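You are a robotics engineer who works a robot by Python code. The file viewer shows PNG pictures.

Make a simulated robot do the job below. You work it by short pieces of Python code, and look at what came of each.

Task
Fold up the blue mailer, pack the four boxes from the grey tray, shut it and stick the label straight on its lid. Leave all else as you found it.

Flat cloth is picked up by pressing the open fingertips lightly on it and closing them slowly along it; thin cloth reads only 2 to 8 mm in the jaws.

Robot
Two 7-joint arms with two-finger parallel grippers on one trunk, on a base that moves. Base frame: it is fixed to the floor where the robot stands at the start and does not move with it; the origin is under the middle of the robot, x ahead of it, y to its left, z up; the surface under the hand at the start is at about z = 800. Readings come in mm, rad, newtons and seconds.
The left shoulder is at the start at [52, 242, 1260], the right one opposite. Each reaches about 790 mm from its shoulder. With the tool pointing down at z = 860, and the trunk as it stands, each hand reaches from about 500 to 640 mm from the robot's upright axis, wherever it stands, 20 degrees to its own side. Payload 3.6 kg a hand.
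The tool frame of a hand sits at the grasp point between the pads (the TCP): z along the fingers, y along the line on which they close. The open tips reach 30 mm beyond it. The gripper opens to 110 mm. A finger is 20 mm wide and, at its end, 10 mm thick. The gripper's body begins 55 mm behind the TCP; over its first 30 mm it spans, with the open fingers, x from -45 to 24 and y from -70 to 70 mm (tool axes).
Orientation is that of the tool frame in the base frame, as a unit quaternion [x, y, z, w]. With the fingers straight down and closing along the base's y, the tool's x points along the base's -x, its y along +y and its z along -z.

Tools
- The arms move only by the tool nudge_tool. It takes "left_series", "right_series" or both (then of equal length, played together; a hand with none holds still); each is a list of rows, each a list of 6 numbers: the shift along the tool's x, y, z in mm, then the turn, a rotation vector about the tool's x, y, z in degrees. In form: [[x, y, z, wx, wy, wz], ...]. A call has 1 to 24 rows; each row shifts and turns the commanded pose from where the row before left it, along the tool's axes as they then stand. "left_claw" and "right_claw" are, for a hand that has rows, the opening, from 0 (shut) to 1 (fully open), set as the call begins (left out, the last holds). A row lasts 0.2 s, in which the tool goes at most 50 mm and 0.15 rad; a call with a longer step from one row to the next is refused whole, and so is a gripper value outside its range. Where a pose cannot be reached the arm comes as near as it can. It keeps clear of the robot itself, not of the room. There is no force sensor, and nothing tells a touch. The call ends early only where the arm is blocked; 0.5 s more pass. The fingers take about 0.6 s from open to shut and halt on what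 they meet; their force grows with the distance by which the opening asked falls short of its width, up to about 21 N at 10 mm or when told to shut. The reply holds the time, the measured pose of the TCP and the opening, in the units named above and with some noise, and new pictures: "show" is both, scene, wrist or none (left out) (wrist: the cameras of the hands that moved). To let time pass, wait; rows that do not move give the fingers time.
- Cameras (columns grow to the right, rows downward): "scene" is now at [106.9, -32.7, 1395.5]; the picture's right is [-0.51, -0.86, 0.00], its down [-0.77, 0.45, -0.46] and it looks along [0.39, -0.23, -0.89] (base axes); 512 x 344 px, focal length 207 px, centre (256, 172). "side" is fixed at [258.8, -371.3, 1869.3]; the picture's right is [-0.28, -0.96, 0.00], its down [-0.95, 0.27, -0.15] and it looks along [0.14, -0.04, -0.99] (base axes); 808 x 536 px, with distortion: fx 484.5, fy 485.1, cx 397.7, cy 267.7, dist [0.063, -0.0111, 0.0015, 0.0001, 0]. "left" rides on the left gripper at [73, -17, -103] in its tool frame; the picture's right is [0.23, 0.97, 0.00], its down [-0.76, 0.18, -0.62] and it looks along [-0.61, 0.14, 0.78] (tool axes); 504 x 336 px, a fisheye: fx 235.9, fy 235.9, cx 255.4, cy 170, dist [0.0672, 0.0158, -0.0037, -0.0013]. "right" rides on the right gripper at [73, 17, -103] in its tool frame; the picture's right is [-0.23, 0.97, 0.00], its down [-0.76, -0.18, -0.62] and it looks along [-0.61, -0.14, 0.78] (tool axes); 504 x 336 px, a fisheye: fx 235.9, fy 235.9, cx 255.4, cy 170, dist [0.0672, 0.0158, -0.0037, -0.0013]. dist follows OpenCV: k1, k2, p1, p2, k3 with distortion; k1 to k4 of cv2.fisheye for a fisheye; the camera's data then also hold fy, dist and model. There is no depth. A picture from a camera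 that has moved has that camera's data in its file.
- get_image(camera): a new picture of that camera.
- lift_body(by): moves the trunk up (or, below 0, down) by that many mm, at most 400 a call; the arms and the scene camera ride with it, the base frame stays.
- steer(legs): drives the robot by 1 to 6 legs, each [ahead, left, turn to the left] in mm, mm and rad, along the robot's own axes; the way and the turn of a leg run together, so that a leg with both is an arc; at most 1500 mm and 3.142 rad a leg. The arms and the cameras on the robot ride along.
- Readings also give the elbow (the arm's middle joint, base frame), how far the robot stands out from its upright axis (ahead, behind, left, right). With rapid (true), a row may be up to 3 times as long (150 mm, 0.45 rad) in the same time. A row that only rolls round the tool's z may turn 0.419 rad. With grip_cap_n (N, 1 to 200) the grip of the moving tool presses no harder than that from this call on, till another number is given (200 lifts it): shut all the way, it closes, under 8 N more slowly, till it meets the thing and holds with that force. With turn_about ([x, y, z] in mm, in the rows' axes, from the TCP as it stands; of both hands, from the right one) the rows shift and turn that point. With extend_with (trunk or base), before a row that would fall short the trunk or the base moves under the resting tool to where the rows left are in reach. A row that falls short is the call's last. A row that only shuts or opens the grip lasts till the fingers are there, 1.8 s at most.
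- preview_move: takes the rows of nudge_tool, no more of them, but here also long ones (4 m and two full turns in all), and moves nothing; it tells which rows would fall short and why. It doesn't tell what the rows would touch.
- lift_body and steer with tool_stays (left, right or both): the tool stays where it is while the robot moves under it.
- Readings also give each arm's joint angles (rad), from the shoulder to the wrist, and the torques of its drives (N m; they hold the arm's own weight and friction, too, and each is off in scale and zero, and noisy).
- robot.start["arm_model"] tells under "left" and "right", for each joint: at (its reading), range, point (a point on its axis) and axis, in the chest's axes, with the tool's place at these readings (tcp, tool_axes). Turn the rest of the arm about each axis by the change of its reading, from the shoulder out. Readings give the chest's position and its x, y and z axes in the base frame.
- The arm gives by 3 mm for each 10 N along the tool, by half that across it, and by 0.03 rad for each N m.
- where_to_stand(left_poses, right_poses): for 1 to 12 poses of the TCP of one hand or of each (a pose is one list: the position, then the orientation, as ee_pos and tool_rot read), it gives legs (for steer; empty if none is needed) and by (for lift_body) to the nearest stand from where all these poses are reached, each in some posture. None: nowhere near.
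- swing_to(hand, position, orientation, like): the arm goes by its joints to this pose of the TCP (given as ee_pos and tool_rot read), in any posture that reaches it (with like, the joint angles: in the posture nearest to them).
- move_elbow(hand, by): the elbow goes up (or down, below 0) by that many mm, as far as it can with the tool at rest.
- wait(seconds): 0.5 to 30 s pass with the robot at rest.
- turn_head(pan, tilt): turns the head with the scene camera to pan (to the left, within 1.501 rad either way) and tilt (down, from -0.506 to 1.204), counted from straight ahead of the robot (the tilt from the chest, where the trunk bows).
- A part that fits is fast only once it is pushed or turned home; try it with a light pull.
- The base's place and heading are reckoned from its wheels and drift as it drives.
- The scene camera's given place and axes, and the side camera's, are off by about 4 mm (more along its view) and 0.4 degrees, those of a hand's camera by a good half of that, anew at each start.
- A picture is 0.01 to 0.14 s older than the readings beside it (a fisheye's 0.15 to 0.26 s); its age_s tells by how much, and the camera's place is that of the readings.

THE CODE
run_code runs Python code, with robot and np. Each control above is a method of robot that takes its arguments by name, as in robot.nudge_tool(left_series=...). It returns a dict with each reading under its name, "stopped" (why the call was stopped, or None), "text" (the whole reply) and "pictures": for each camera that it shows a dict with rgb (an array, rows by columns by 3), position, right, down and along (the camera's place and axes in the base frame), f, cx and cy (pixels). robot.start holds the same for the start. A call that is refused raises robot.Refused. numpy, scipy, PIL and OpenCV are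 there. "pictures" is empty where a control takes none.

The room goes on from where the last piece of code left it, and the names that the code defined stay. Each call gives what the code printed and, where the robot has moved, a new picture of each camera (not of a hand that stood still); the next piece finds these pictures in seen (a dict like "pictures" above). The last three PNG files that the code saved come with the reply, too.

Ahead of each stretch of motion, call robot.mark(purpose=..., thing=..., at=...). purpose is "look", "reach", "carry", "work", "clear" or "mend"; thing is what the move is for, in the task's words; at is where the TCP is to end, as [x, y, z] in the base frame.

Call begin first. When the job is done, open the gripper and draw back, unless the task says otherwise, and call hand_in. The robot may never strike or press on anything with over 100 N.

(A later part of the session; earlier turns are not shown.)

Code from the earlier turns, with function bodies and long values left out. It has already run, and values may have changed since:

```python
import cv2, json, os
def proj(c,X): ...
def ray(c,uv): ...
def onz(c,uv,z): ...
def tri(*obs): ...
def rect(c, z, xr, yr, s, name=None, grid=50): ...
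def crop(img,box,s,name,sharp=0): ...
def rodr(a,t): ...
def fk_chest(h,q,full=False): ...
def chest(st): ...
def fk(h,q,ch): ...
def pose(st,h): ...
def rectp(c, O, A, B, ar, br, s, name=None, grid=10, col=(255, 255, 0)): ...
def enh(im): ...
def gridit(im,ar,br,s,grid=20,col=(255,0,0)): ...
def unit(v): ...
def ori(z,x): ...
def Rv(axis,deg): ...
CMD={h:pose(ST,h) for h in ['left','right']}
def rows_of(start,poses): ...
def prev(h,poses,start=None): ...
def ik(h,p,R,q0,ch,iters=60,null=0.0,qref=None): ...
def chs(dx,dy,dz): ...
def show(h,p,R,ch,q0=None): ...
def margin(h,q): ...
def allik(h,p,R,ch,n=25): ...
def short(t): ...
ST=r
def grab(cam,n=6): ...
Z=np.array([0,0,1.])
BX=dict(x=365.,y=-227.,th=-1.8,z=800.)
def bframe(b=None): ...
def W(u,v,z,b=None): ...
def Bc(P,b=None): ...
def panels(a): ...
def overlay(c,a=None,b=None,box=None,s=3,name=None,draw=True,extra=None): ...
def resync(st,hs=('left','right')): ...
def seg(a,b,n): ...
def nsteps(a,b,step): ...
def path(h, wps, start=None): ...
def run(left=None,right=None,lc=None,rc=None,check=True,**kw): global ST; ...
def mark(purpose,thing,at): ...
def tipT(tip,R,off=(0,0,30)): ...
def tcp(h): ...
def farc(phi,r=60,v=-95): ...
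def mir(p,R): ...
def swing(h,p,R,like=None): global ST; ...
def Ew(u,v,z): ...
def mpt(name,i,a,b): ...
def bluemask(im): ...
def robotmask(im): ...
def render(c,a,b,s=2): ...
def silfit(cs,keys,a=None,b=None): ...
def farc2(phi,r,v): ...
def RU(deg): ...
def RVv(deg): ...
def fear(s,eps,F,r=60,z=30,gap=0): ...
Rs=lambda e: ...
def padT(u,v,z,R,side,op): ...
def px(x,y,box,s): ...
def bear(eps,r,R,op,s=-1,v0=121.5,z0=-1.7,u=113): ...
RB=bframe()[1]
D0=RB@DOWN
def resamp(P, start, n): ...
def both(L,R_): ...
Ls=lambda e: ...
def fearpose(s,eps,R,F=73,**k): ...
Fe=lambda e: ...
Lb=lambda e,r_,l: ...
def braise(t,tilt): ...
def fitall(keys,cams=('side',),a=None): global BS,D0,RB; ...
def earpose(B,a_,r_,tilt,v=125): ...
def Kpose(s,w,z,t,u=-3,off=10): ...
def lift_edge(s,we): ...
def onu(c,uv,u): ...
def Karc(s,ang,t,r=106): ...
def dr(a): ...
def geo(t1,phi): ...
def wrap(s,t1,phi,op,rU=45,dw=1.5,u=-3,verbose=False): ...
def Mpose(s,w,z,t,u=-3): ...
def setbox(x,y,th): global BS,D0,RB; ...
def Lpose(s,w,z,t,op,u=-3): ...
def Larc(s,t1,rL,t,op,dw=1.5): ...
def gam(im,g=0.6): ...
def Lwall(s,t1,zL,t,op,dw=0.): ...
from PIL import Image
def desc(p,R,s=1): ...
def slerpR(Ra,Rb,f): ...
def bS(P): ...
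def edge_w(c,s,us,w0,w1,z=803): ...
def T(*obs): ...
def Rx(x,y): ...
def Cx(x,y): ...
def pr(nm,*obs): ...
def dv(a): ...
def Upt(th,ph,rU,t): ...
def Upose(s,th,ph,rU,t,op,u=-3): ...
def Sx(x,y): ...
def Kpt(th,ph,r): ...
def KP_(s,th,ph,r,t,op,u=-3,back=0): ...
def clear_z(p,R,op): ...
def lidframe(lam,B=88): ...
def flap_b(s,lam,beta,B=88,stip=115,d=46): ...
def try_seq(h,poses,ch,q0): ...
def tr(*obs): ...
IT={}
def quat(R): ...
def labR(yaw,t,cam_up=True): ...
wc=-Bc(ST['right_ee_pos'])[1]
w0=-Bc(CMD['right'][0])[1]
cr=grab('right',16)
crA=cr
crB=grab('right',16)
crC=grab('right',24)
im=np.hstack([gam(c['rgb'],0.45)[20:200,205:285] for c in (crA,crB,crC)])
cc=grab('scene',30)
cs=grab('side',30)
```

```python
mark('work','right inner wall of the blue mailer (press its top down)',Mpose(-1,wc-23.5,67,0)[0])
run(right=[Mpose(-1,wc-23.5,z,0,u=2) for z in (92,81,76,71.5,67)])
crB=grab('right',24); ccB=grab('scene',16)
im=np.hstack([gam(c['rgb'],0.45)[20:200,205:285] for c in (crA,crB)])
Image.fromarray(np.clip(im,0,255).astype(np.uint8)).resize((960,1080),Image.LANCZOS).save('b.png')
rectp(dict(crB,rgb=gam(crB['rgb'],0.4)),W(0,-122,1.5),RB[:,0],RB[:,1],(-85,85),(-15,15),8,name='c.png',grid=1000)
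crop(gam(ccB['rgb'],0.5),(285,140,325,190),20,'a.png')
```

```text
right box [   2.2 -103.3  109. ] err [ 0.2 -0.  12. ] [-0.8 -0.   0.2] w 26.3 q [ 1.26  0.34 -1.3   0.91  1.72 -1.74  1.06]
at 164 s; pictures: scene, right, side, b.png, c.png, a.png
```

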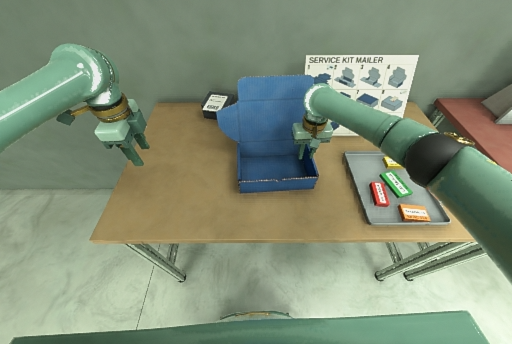

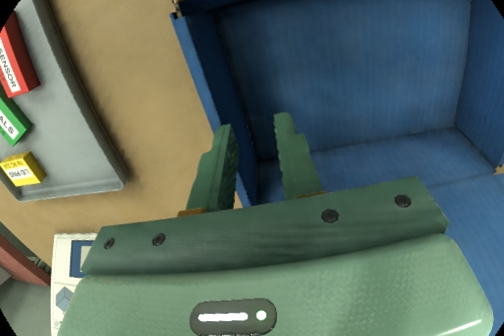

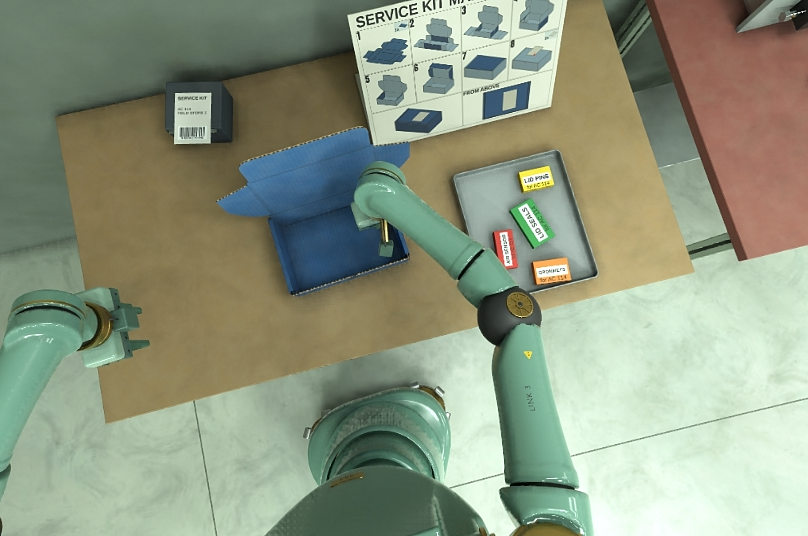

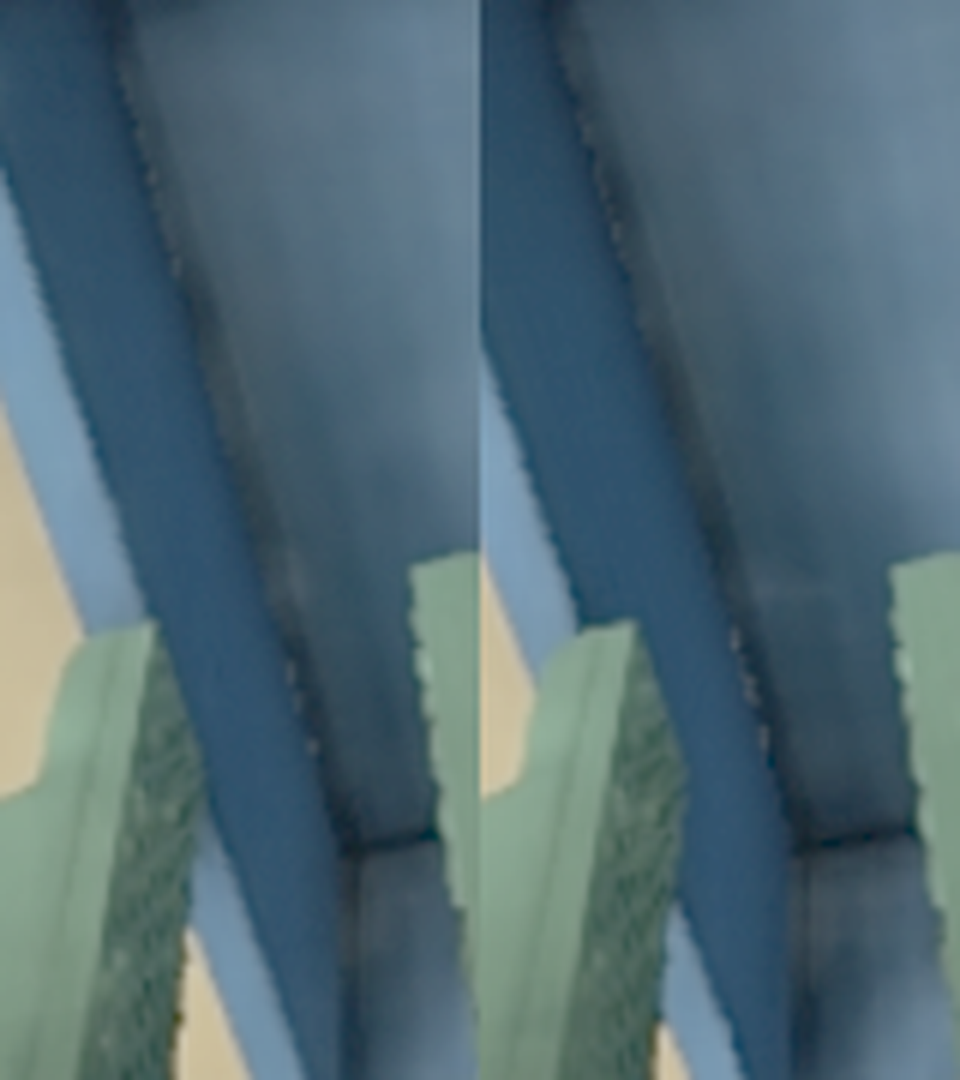

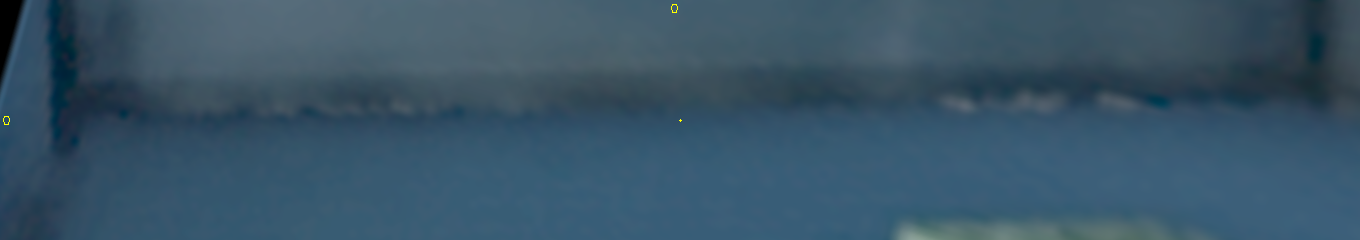

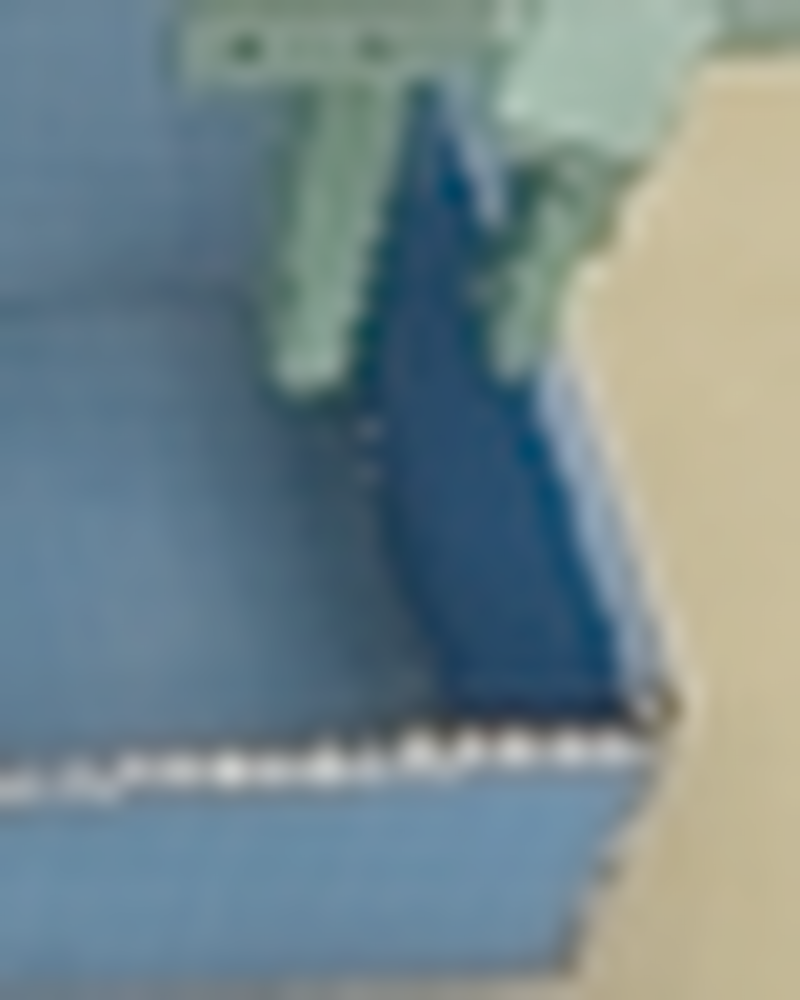

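```python
def Rz(yaw): return Rv([0,0,1],yaw)@Rv([0,0,1],-BX['th'])@D0
print(np.round(Rz(0),3))
g=IT['green']; Rg=Rz(g['yaw'])
step=np.array([87,-63,0.])
pre=np.array([g['c'][0],g['c'][1],930.])
p0,R0=CMD['right']
P=path('right',[(p0+np.array([0,0,22]),R0,12),(p0+np.array([-15,-15,55]),R0,40),(np.array([400,-560,945.]),slerpR(R0,Rg,0.6),45),(pre-step,Rg,40)])
mark('reach','green box in the grey tray',pre)
run(right=P,rc=72/110)
r=robot.steer(legs=[[87,-63,0]]); ST=r
print(r['stopped'], r['robot x, y, heading'], r['right_ee_pos'], r['left_ee_pos'], r['chest position'])
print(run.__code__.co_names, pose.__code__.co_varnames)
```

```text
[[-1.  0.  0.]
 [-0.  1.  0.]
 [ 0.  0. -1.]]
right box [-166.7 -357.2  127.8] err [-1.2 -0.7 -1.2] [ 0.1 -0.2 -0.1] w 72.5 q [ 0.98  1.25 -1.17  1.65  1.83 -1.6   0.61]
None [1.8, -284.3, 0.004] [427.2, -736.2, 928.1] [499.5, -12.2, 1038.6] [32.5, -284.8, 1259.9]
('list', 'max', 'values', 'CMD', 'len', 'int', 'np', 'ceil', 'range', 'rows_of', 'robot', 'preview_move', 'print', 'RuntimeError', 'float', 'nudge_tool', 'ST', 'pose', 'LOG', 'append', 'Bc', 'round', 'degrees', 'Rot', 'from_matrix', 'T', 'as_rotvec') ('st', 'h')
at 168 s; pictures: scene, right, left, side
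```

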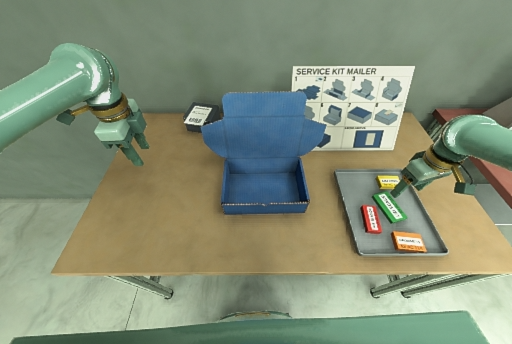

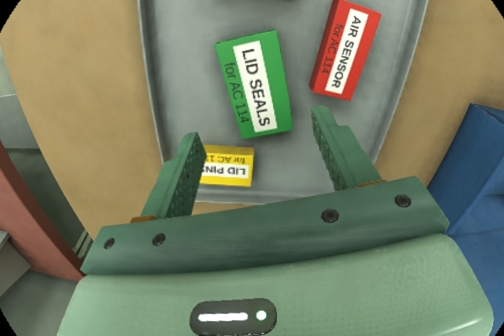

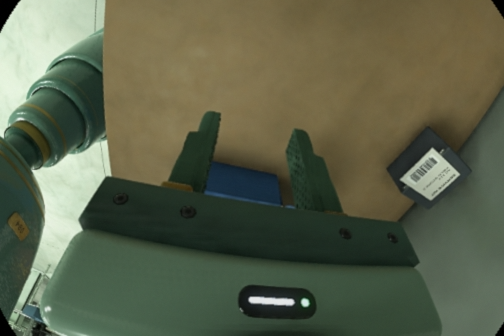

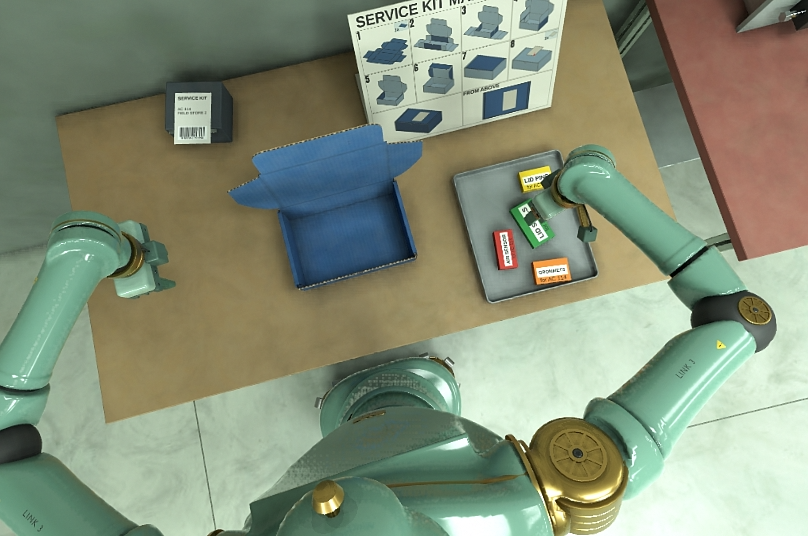

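```python
cs=grab('side');cc=grab('scene');cr=grab('right');cl=grab('left')
overlay(cs,box=(260,130,460,330),s=5,name='a.png')
Image.fromarray(cv2.resize(cc['rgb'],None,fx=2.5,fy=2.5,interpolation=cv2.INTER_CUBIC)).save('b.png')
Image.fromarray(cv2.resize(cr['rgb'],None,fx=2.5,fy=2.5,interpolation=cv2.INTER_CUBIC)).save('c.png')
```

```text
at 168 s; pictures: a.png, b.png, c.png
```

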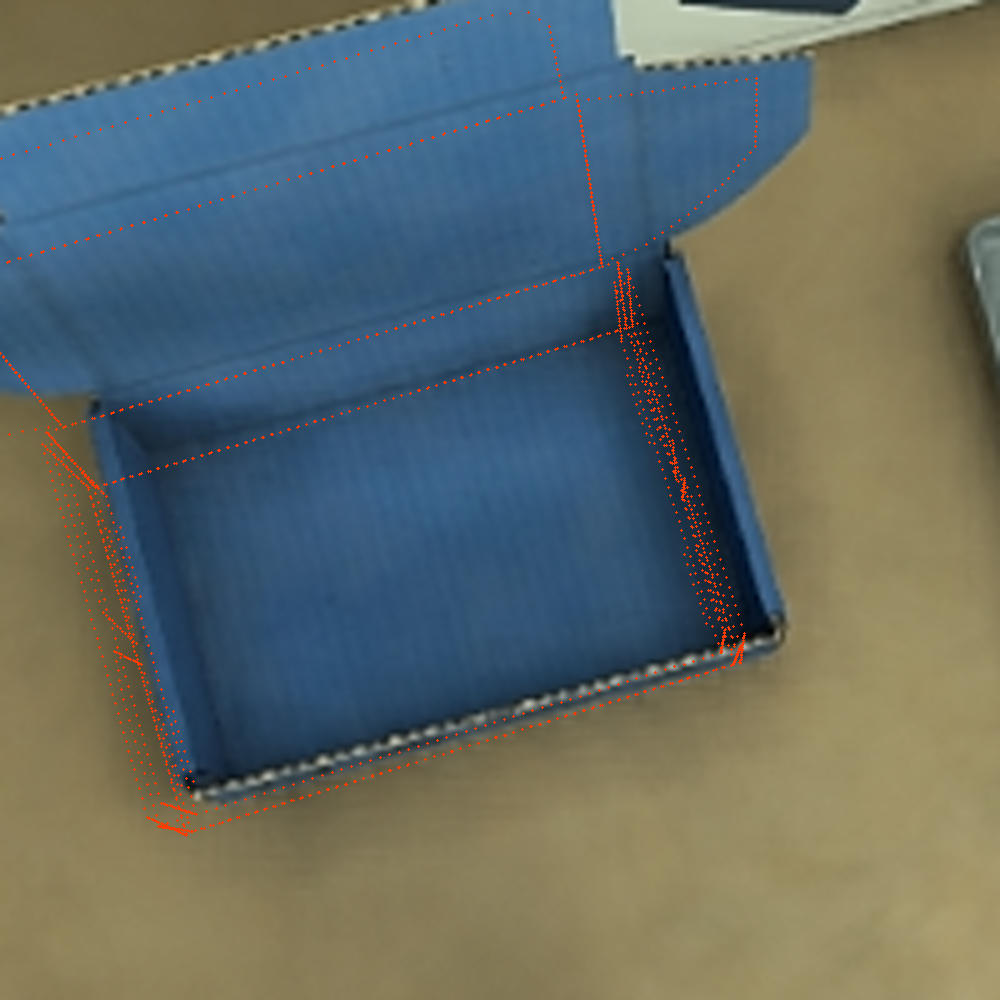

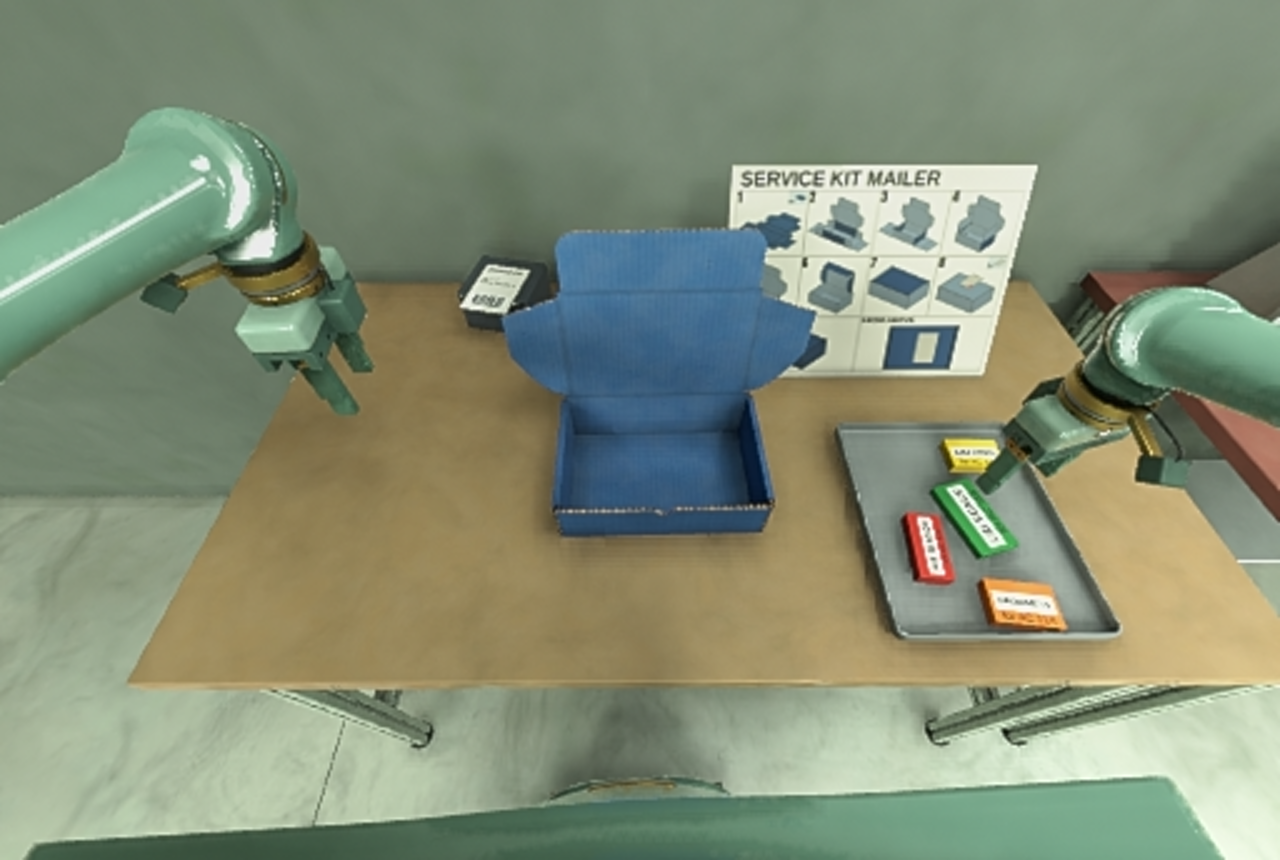

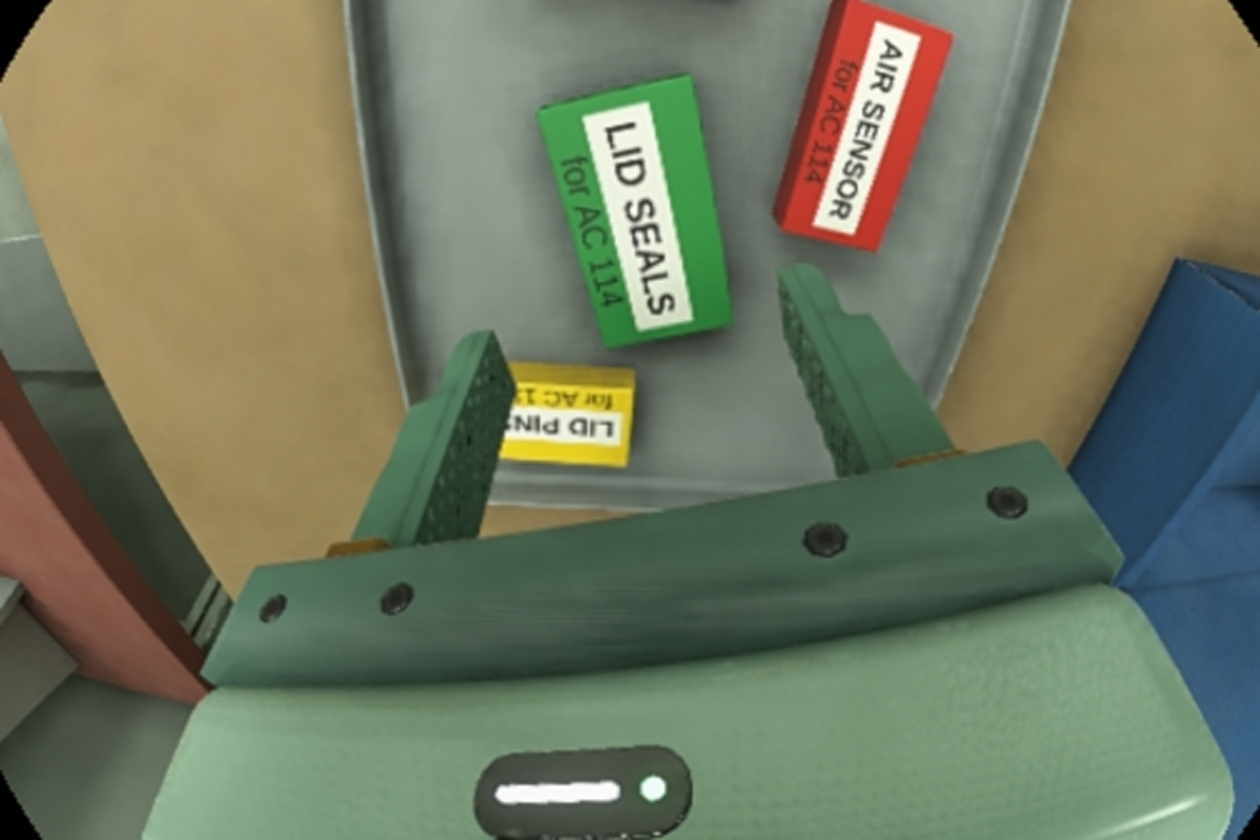

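```python
def pxx(x,y,box,s): return np.array([(x+0.5)/s-0.5+box[0],(y+0.5)/s-0.5+box[1]])
bx=(260,130)
pts={'FL':(190,797),'FR':(783,632),'BR':(678,254),'BL':(90,405)}
for k,v in pts.items(): print(k,onz(cs,pxx(*v,bx,5),880).round(1))
crop(cc['rgb'],(190,80,340,230),7,'a.png',0.5)
crop(cc['rgb'],(325,160,460,265),8,'b.png',0.5)
crop(cs['rgb'],(440,130,600,310),6,'c.png',0.5)
```

```text
FL [ 418.2 -204.3  880. ]
FR [ 416.4 -456.9  880. ]
BR [ 584.7 -460.2  880. ]
BL [ 589.6 -205.2  880. ]
at 168 s; pictures: a.png, b.png, c.png
```

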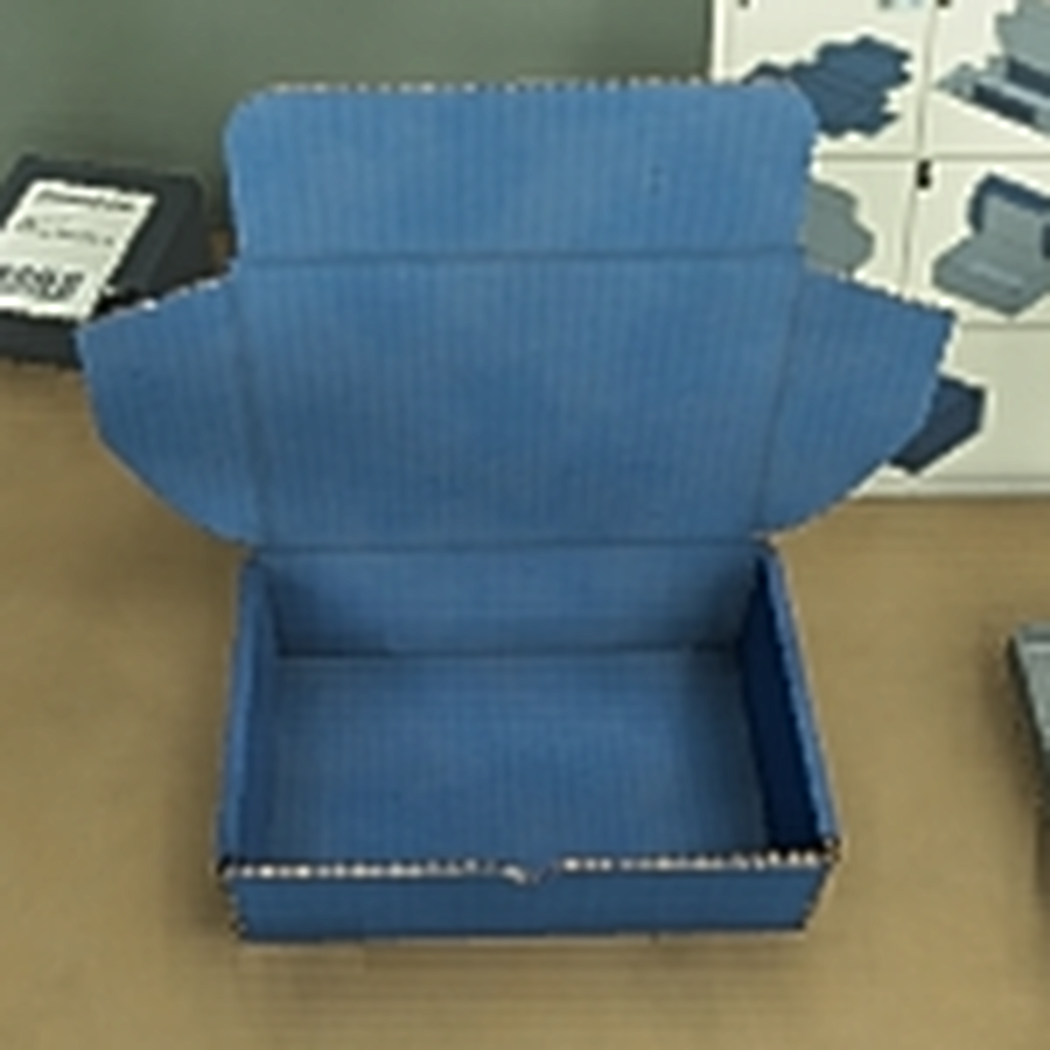

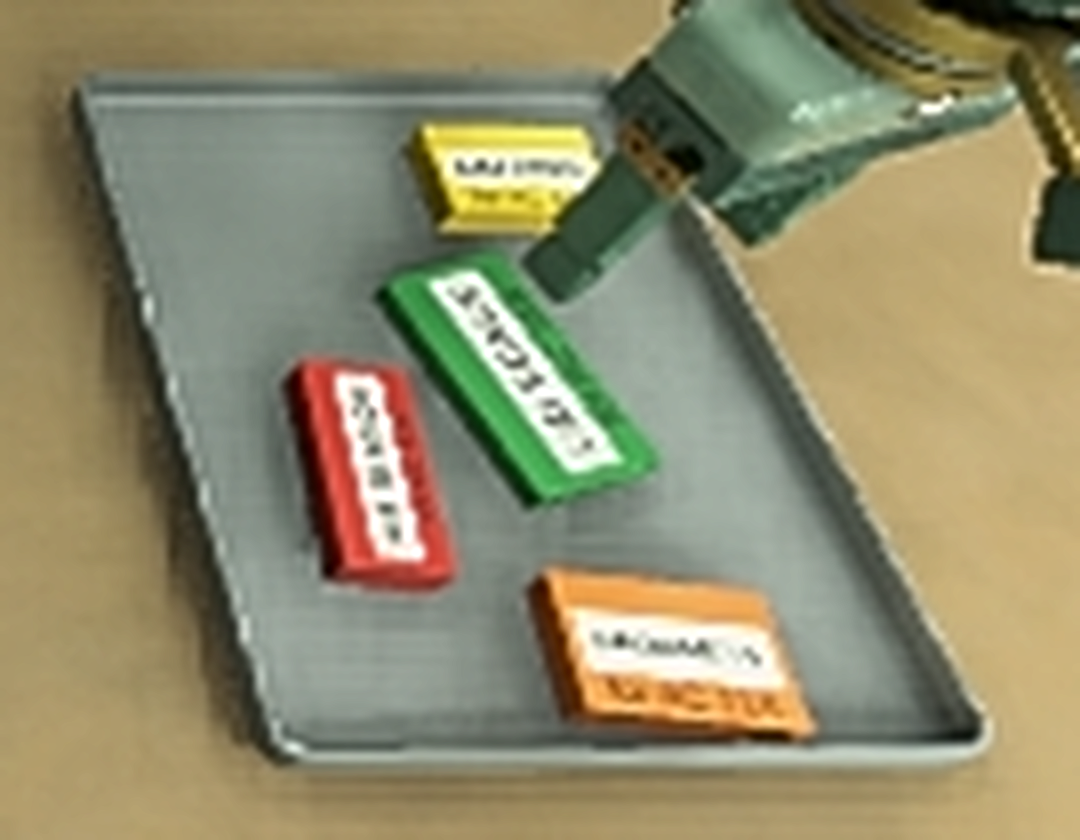

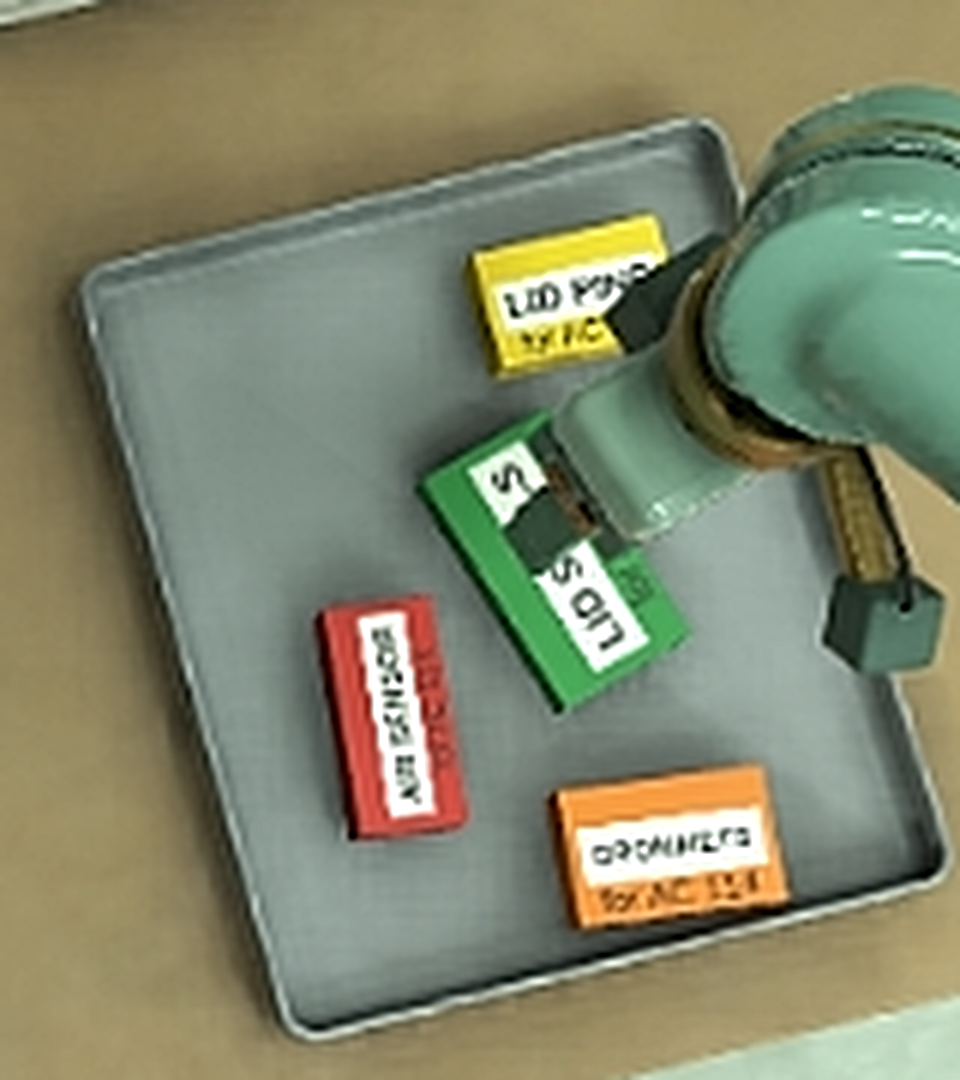

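```python
w=lambda x,y:(cr,pxx(x,y,(0,0),2.5)); sc=lambda x,y:(cc,pxx(x,y,(325,160),8)); sd=lambda x,y:(cs,pxx(x,y,(440,130),6))
def t(n,*o):
    X,e=tri(*o); print(n,X.round(1),np.round(e,1)); return X
t('g farL',w(732,324),sc(386,282)); t('  side',w(732,324),sd(424,480))
t('g farR',w(607,348),sc(497,250))
t('g nearR',w(541,107),sc(661,462)); t('  side',w(541,107),sd(692,633))
t('g nearL',w(691,75),sc(546,498)); t('  side',w(691,75),sd(567,708))
t('r farL',w(877,251),sc(303,360)); t('  side',w(877,251),sd(326,605))
t('r farR',w(786,232),sc(409,364)); t('  side',w(786,232),sd(432,595))
t('r nearL',w(952,35),sc(345,568)); t('  side',w(952,35),sd(358,836))
t('y nearL',w(635,393),sc(449,216)); t('  side',w(635,393),sd(501,372))
t('y farL',w(627,466),sc(418,125)); t('  side',w(627,466),sd(472,255))
s7=lambda x,y:(cc,pxx(x,y,(190,80),7))
for k,v in {'FL':(222,877),'FR':(835,857),'BR':(774,540),'BL':(243,560)}.items():
    print(k,onz(cc,s7(*v)[1],880).round(1)); t('   ',s7(*v),(cs,pxx(*pts[k],bx,5)))
for v in [(241,940),(803,928)]: print(onz(cc,s7(*v)[1],800.5).round(1))
print(onz(cr,w(1175,259)[1],880).round(1), onz(cr,w(1128,588)[1],880).round(1))
```

```text
g farL [ 467.8 -696.1  811.8] [2.2 2.2]
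  side [ 470.4 -695.5  810.8] [0.4 0.4]
g farR [ 480.5 -748.8  812.3] [2.1 2.1]
g nearR [ 382.3 -772.1  809.3] [0.6 0.6]
  side [ 385.2 -772.4  807.6] [2.2 2.2]
g nearL [ 369.8 -719.4  811. ] [1.2 1.2]
  side [ 372.  -718.9  810.1] [1.1 1.1]
r farL [ 428.7 -643.1  819.9] [1.7 1.7]
  side [ 431.8 -642.8  819.9] [1.4 1.4]
r farR [ 422.7 -682.   823.5] [1.3 1.3]
  side [ 425.3 -681.2  821.3] [0.5 0.5]
r nearL [ 344.8 -629.   816.5] [1.7 1.7]
  side [ 347.3 -628.8  817.7] [1. 1.]
y nearL [ 500.2 -736.1  813.7] [4.4 4.4]
  side [ 501.3 -735.1  817.4] [2. 2.]
y farL [ 544.  -739.4  816.9] [2.6 2.6]
  side [ 547.4 -738.9  815.8] [1.3 1.3]
FL [ 414.6 -203.5  880. ]
    [ 419.8 -202.3  870.5] [0.4 0.4]
FR [ 411.8 -455.3  880. ]
    [ 417.8 -458.3  869.3] [0.5 0.5]
BR [ 585.6 -461.   880. ]
    [ 583.9 -460.2  882. ] [0.2 0.2]
BL [ 585.2 -204.4  880. ]
    [ 592.4 -203.4  871.6] [0.4 0.4]
[ 425.2 -200.9  800.5]
[ 418.8 -458.2  800.5]
[ 397.7 -557.6  880. ] [ 585.8 -454.7  880. ]
at 168 s; pictures: none, as the robot has not moved
```

```python
setbox(500.5,-331.5,-0.7)
overlay(cc,box=(190,80,340,230),s=7,name='a.png')
overlay(cr,box=(380,60,504,336),s=4,name='b.png')
crop(cr['rgb'],(190,0,400,200),5,'c.png',0.5)
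def height(c,top,bot,zb=802.5):
    Pb=onz(c,bot,zb); best=None
    zs=np.arange(zb,zb+50,0.1); uv=proj(c,np.column_stack([np.full_like(zs,Pb[0]),np.full_like(zs,Pb[1]),zs]))
    d=np.linalg.norm(uv-top,axis=1); return round(zs[d.argmin()]-zb,1),round(d.min(),2),Pb.round(1)
print('yellow',height(cr,w(635,393)[1],w(635,369)[1]))
print('red',height(cr,w(786,232)[1],w(773,213)[1]))
print('green',height(cc,sc(386,282)[1],sc(375,297)[1]))
print('orange',height(cc,sc(545,568)[1],sc(526,588)[1]))
print('red',height(cc,sc(303,360)[1],sc(283,382)[1]))
```

```text
yellow (np.float64(19.2), np.float64(0.06), array([ 499.9, -736.6,  802.5]))
red (np.float64(22.8), np.float64(0.38), array([ 423.6, -682.4,  802.5]))
green (np.float64(11.3), np.float64(0.2), array([ 463.5, -694.3,  802.5]))
orange (np.float64(15.6), np.float64(0.65), array([ 337.3, -702.3,  802.5]))
red (np.float64(19.1), np.float64(0.11), array([ 426.2, -641.6,  802.5]))
at 168 s; pictures: a.png, b.png, c.png
```

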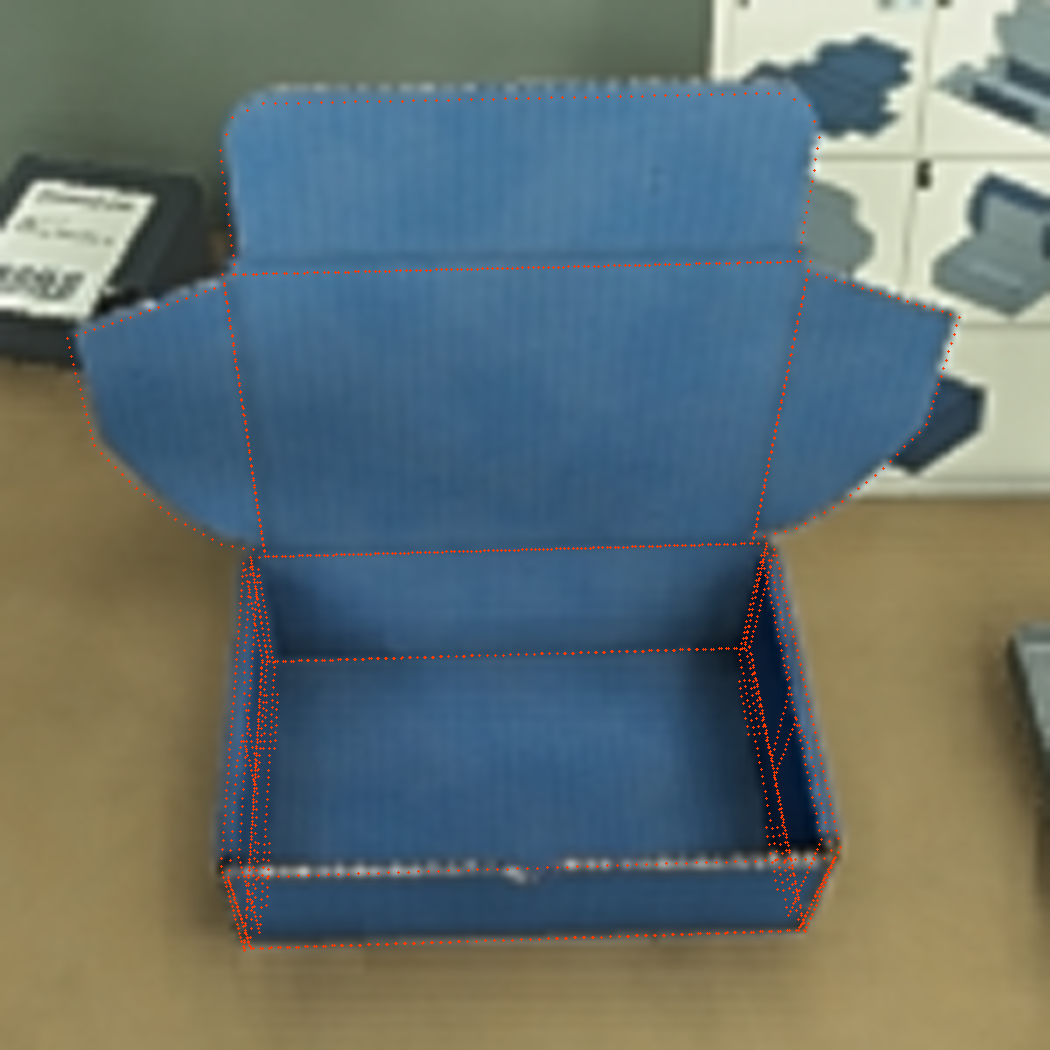

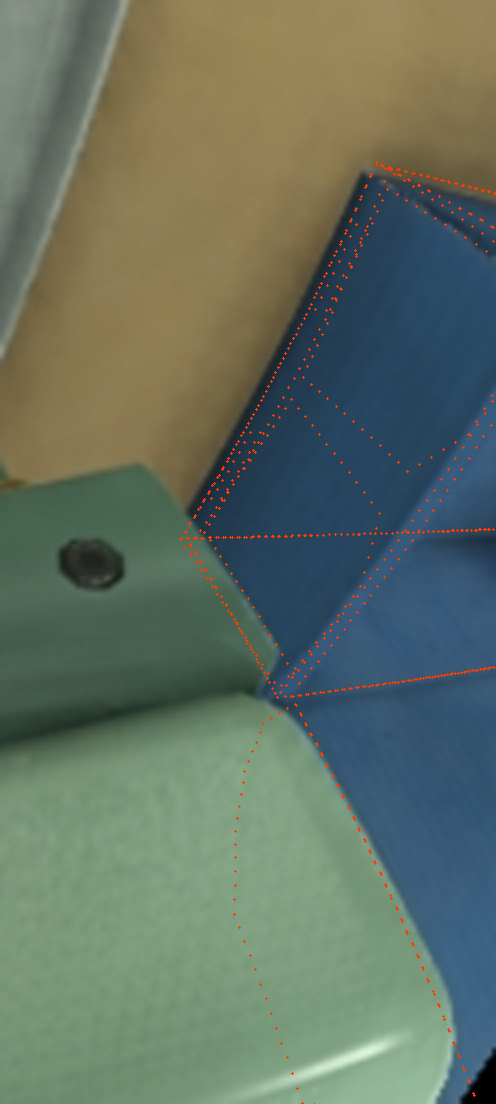

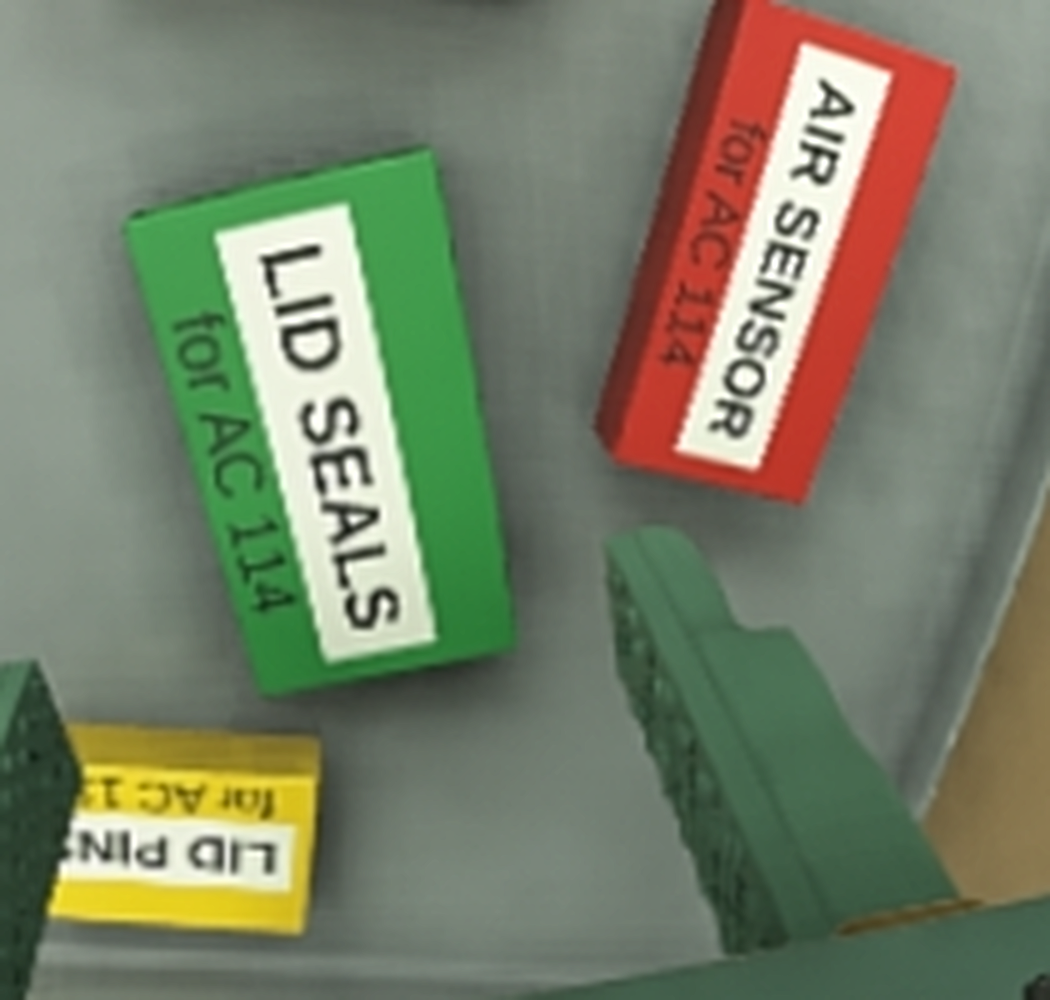

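```python
setbox(501.5,-332.2,-0.7)
def rectfit(P):
    P=np.array(P); c=P.mean(0); d=(P[0]-P[3])+(P[1]-P[2]); e=(P[0]-P[1])+(P[3]-P[2])
    return c.round(1),round(np.linalg.norm(d)/2,1),round(np.linalg.norm(e)/2,1),round(np.degrees(np.arctan2(d[1],d[0])),1),round(np.degrees(np.arctan2(-e[0],e[1])),1)
c5=lambda x,y:pxx(x,y,(190,0),5)
G=[onz(cr,c5(*p),813) for p in [(517,650),(265,698),(124,220),(434,150)]]
print(rectfit(G))
CMD['left']=(np.array([499.5,-12.2,1038.6]),Rv(Z,0.23)@CMD['left'][1])
CMD['right']=(np.array([427.2,-736.2,928.1]),Rv(Z,0.0)@pose(ST,'right')[1])
print(pose(ST,'left')[1].round(3),CMD['left'][1].round(3),pose(ST,'right')[1].round(3))
g=rectfit(G); Rg=Rz((g[3]+g[4])/2); print(Rg.round(3))
pg=np.array([g[0][0],g[0][1],835.0])
P1=path('right',[(pg+[0,0,45],Rg,30),(pg,Rg,18)])
print(prev('right',P1))
pl=W(12,68,35.5)
P2=path('right',[(pg+[0,0,50],Rg,30),(pg+[15,40,100],Rg,40),(W(-10,0,140),D0,48),(W(12,68,115),D0,40),(pl,D0,25)],start=(pg,Rg))
print(len(P2)); print(prev('right',P1[-1:]+P2[:23]))
```

```text
(array([ 426.6, -734. ,  813. ]), np.float64(102.3), np.float64(55.1), np.float64(13.4), np.float64(13.4))
[[-0.017  1.     0.   ]
 [ 1.     0.017 -0.003]
 [-0.003 -0.    -1.   ]] [[-0.025  1.     0.   ]
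 [ 1.     0.025  0.   ]
 [ 0.     0.    -1.   ]] [[-0.97  -0.244  0.001]
 [-0.244  0.97   0.004]
 [-0.002  0.004 -1.   ]]
[[-0.973 -0.232  0.   ]
 [-0.232  0.973  0.   ]
 [ 0.     0.    -1.   ]]
every row is in reach
18
every row is in reach
at 168 s; pictures: scene, side
```

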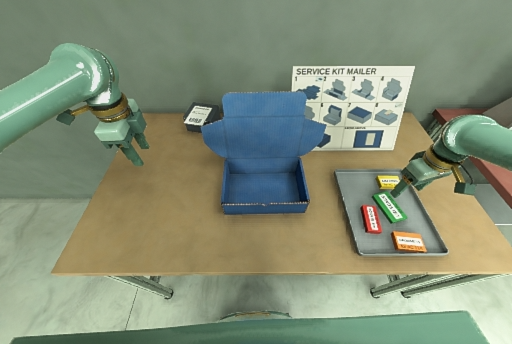

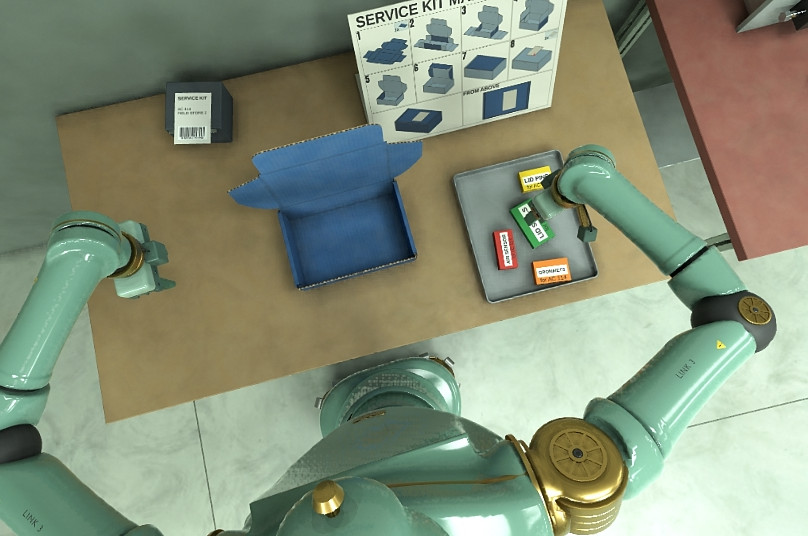

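```python
mark('reach','green box from the grey tray',pg)
r=run(right=P1,rc=68/110)
c1=grab('right',3); crop(c1['rgb'],(110,0,400,260),4,'a.png',0.3)
```

```text
right box [ -68.9 -402.    33.4] err [ 1.1  0.7 -0.6] [0.1 0.  0.3] w 68.3 q [ 0.84  1.12 -1.2   1.45  1.66 -1.37  0.49]
at 170 s; pictures: scene, right, side, a.png
```

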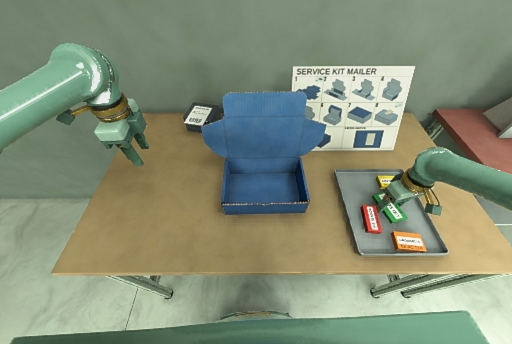

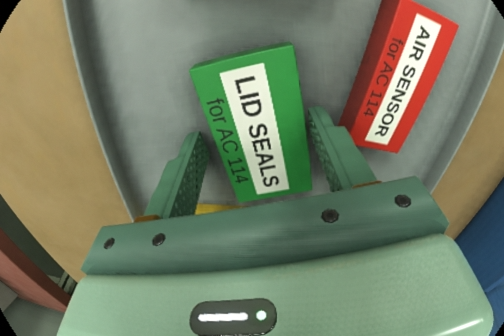

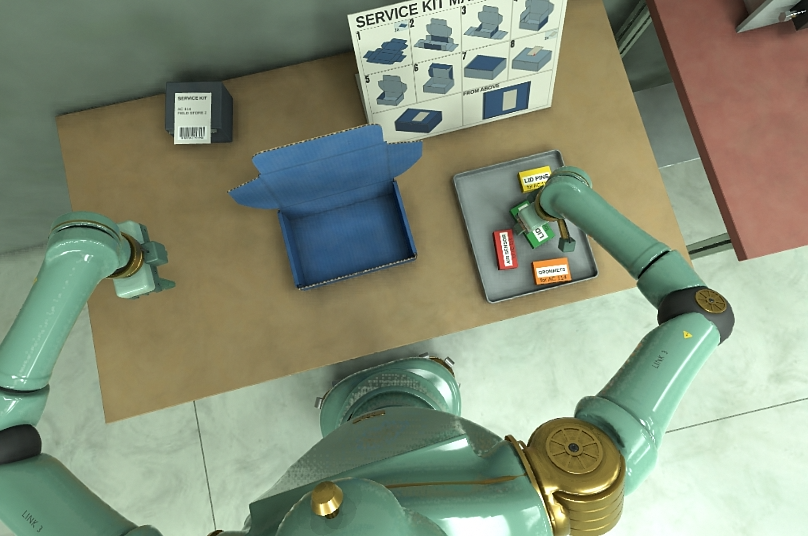

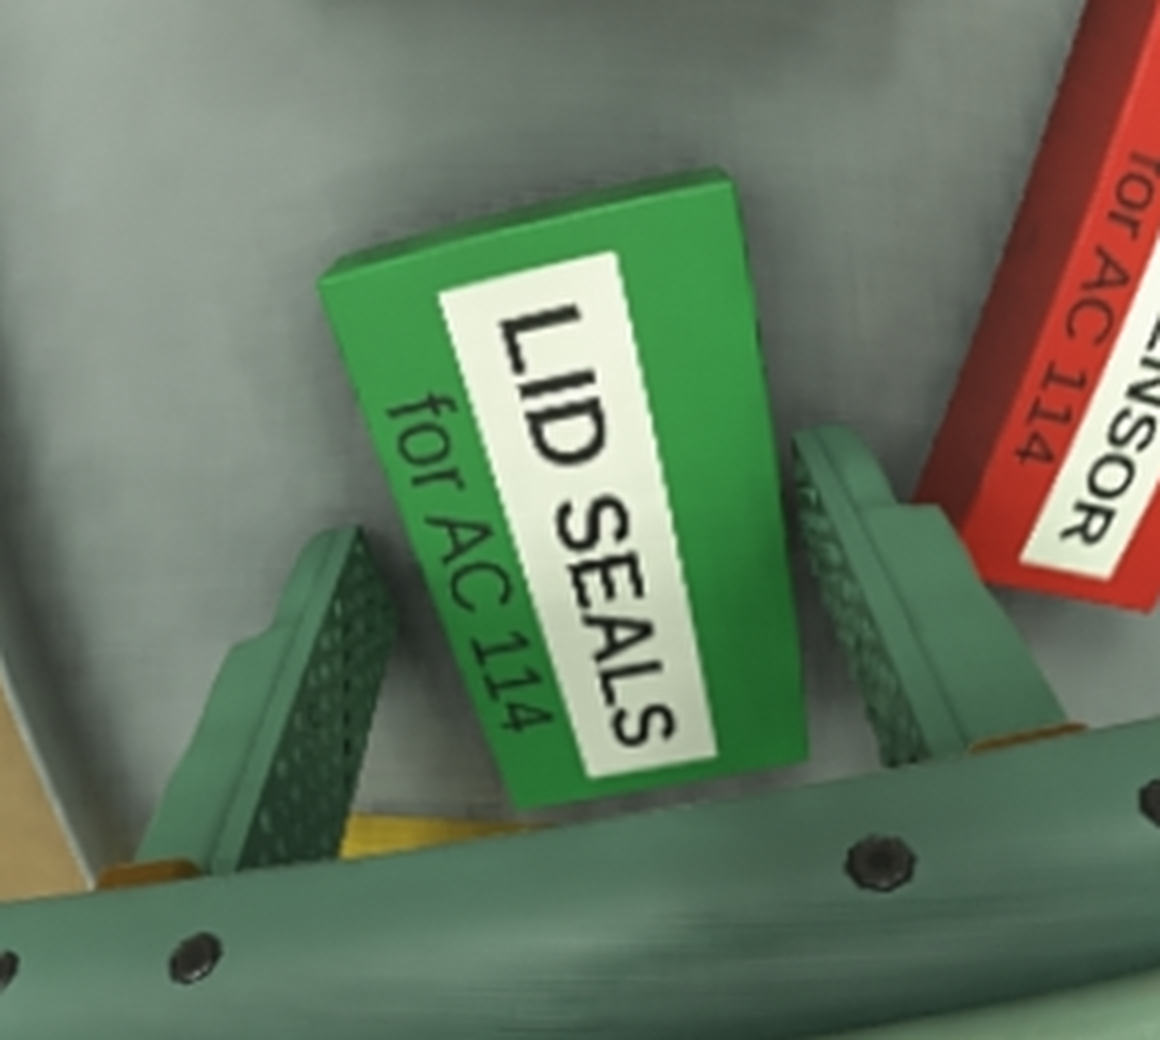

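```python
r=run(right=[CMD['right']],rc=46/110)
print(r['right_gripper_width'])
assert 50<r['right_gripper_width']<58
mark('carry','green box into the blue mailer',pl)
P2=path('right',[(pg+[0,0,50],Rg,30),(pg+[15,45,100],Rg,42),(W(-10,-60,137),D0,48),(W(5,50,130),D0,45),(W(12,68,100),D0,30)])
r=run(right=P2)
c1=grab('right',4); 
overlay(c1,s=2.5,name='a.png'); crop(gam(c1['rgb'],0.6) if True else c1['rgb'],(0,0,200,260),5,'b.png',0.3)
```

```text
right box [ -70.3 -402.9   34.9] err [-0.3 -0.2  0.9] [0.1 0.  0.3] w 53.7 q [ 0.84  1.12 -1.2   1.46  1.65 -1.37  0.49]
53.7
right box [13.8 68.2 98.7] err [ 1.8  0.2 -1.3] [0.  0.1 0. ] w 53.7 q [ 1.23 -0.03 -1.4   0.96  1.66 -1.77  1.54]
at 175 s; pictures: scene, right, side, a.png, b.png
```

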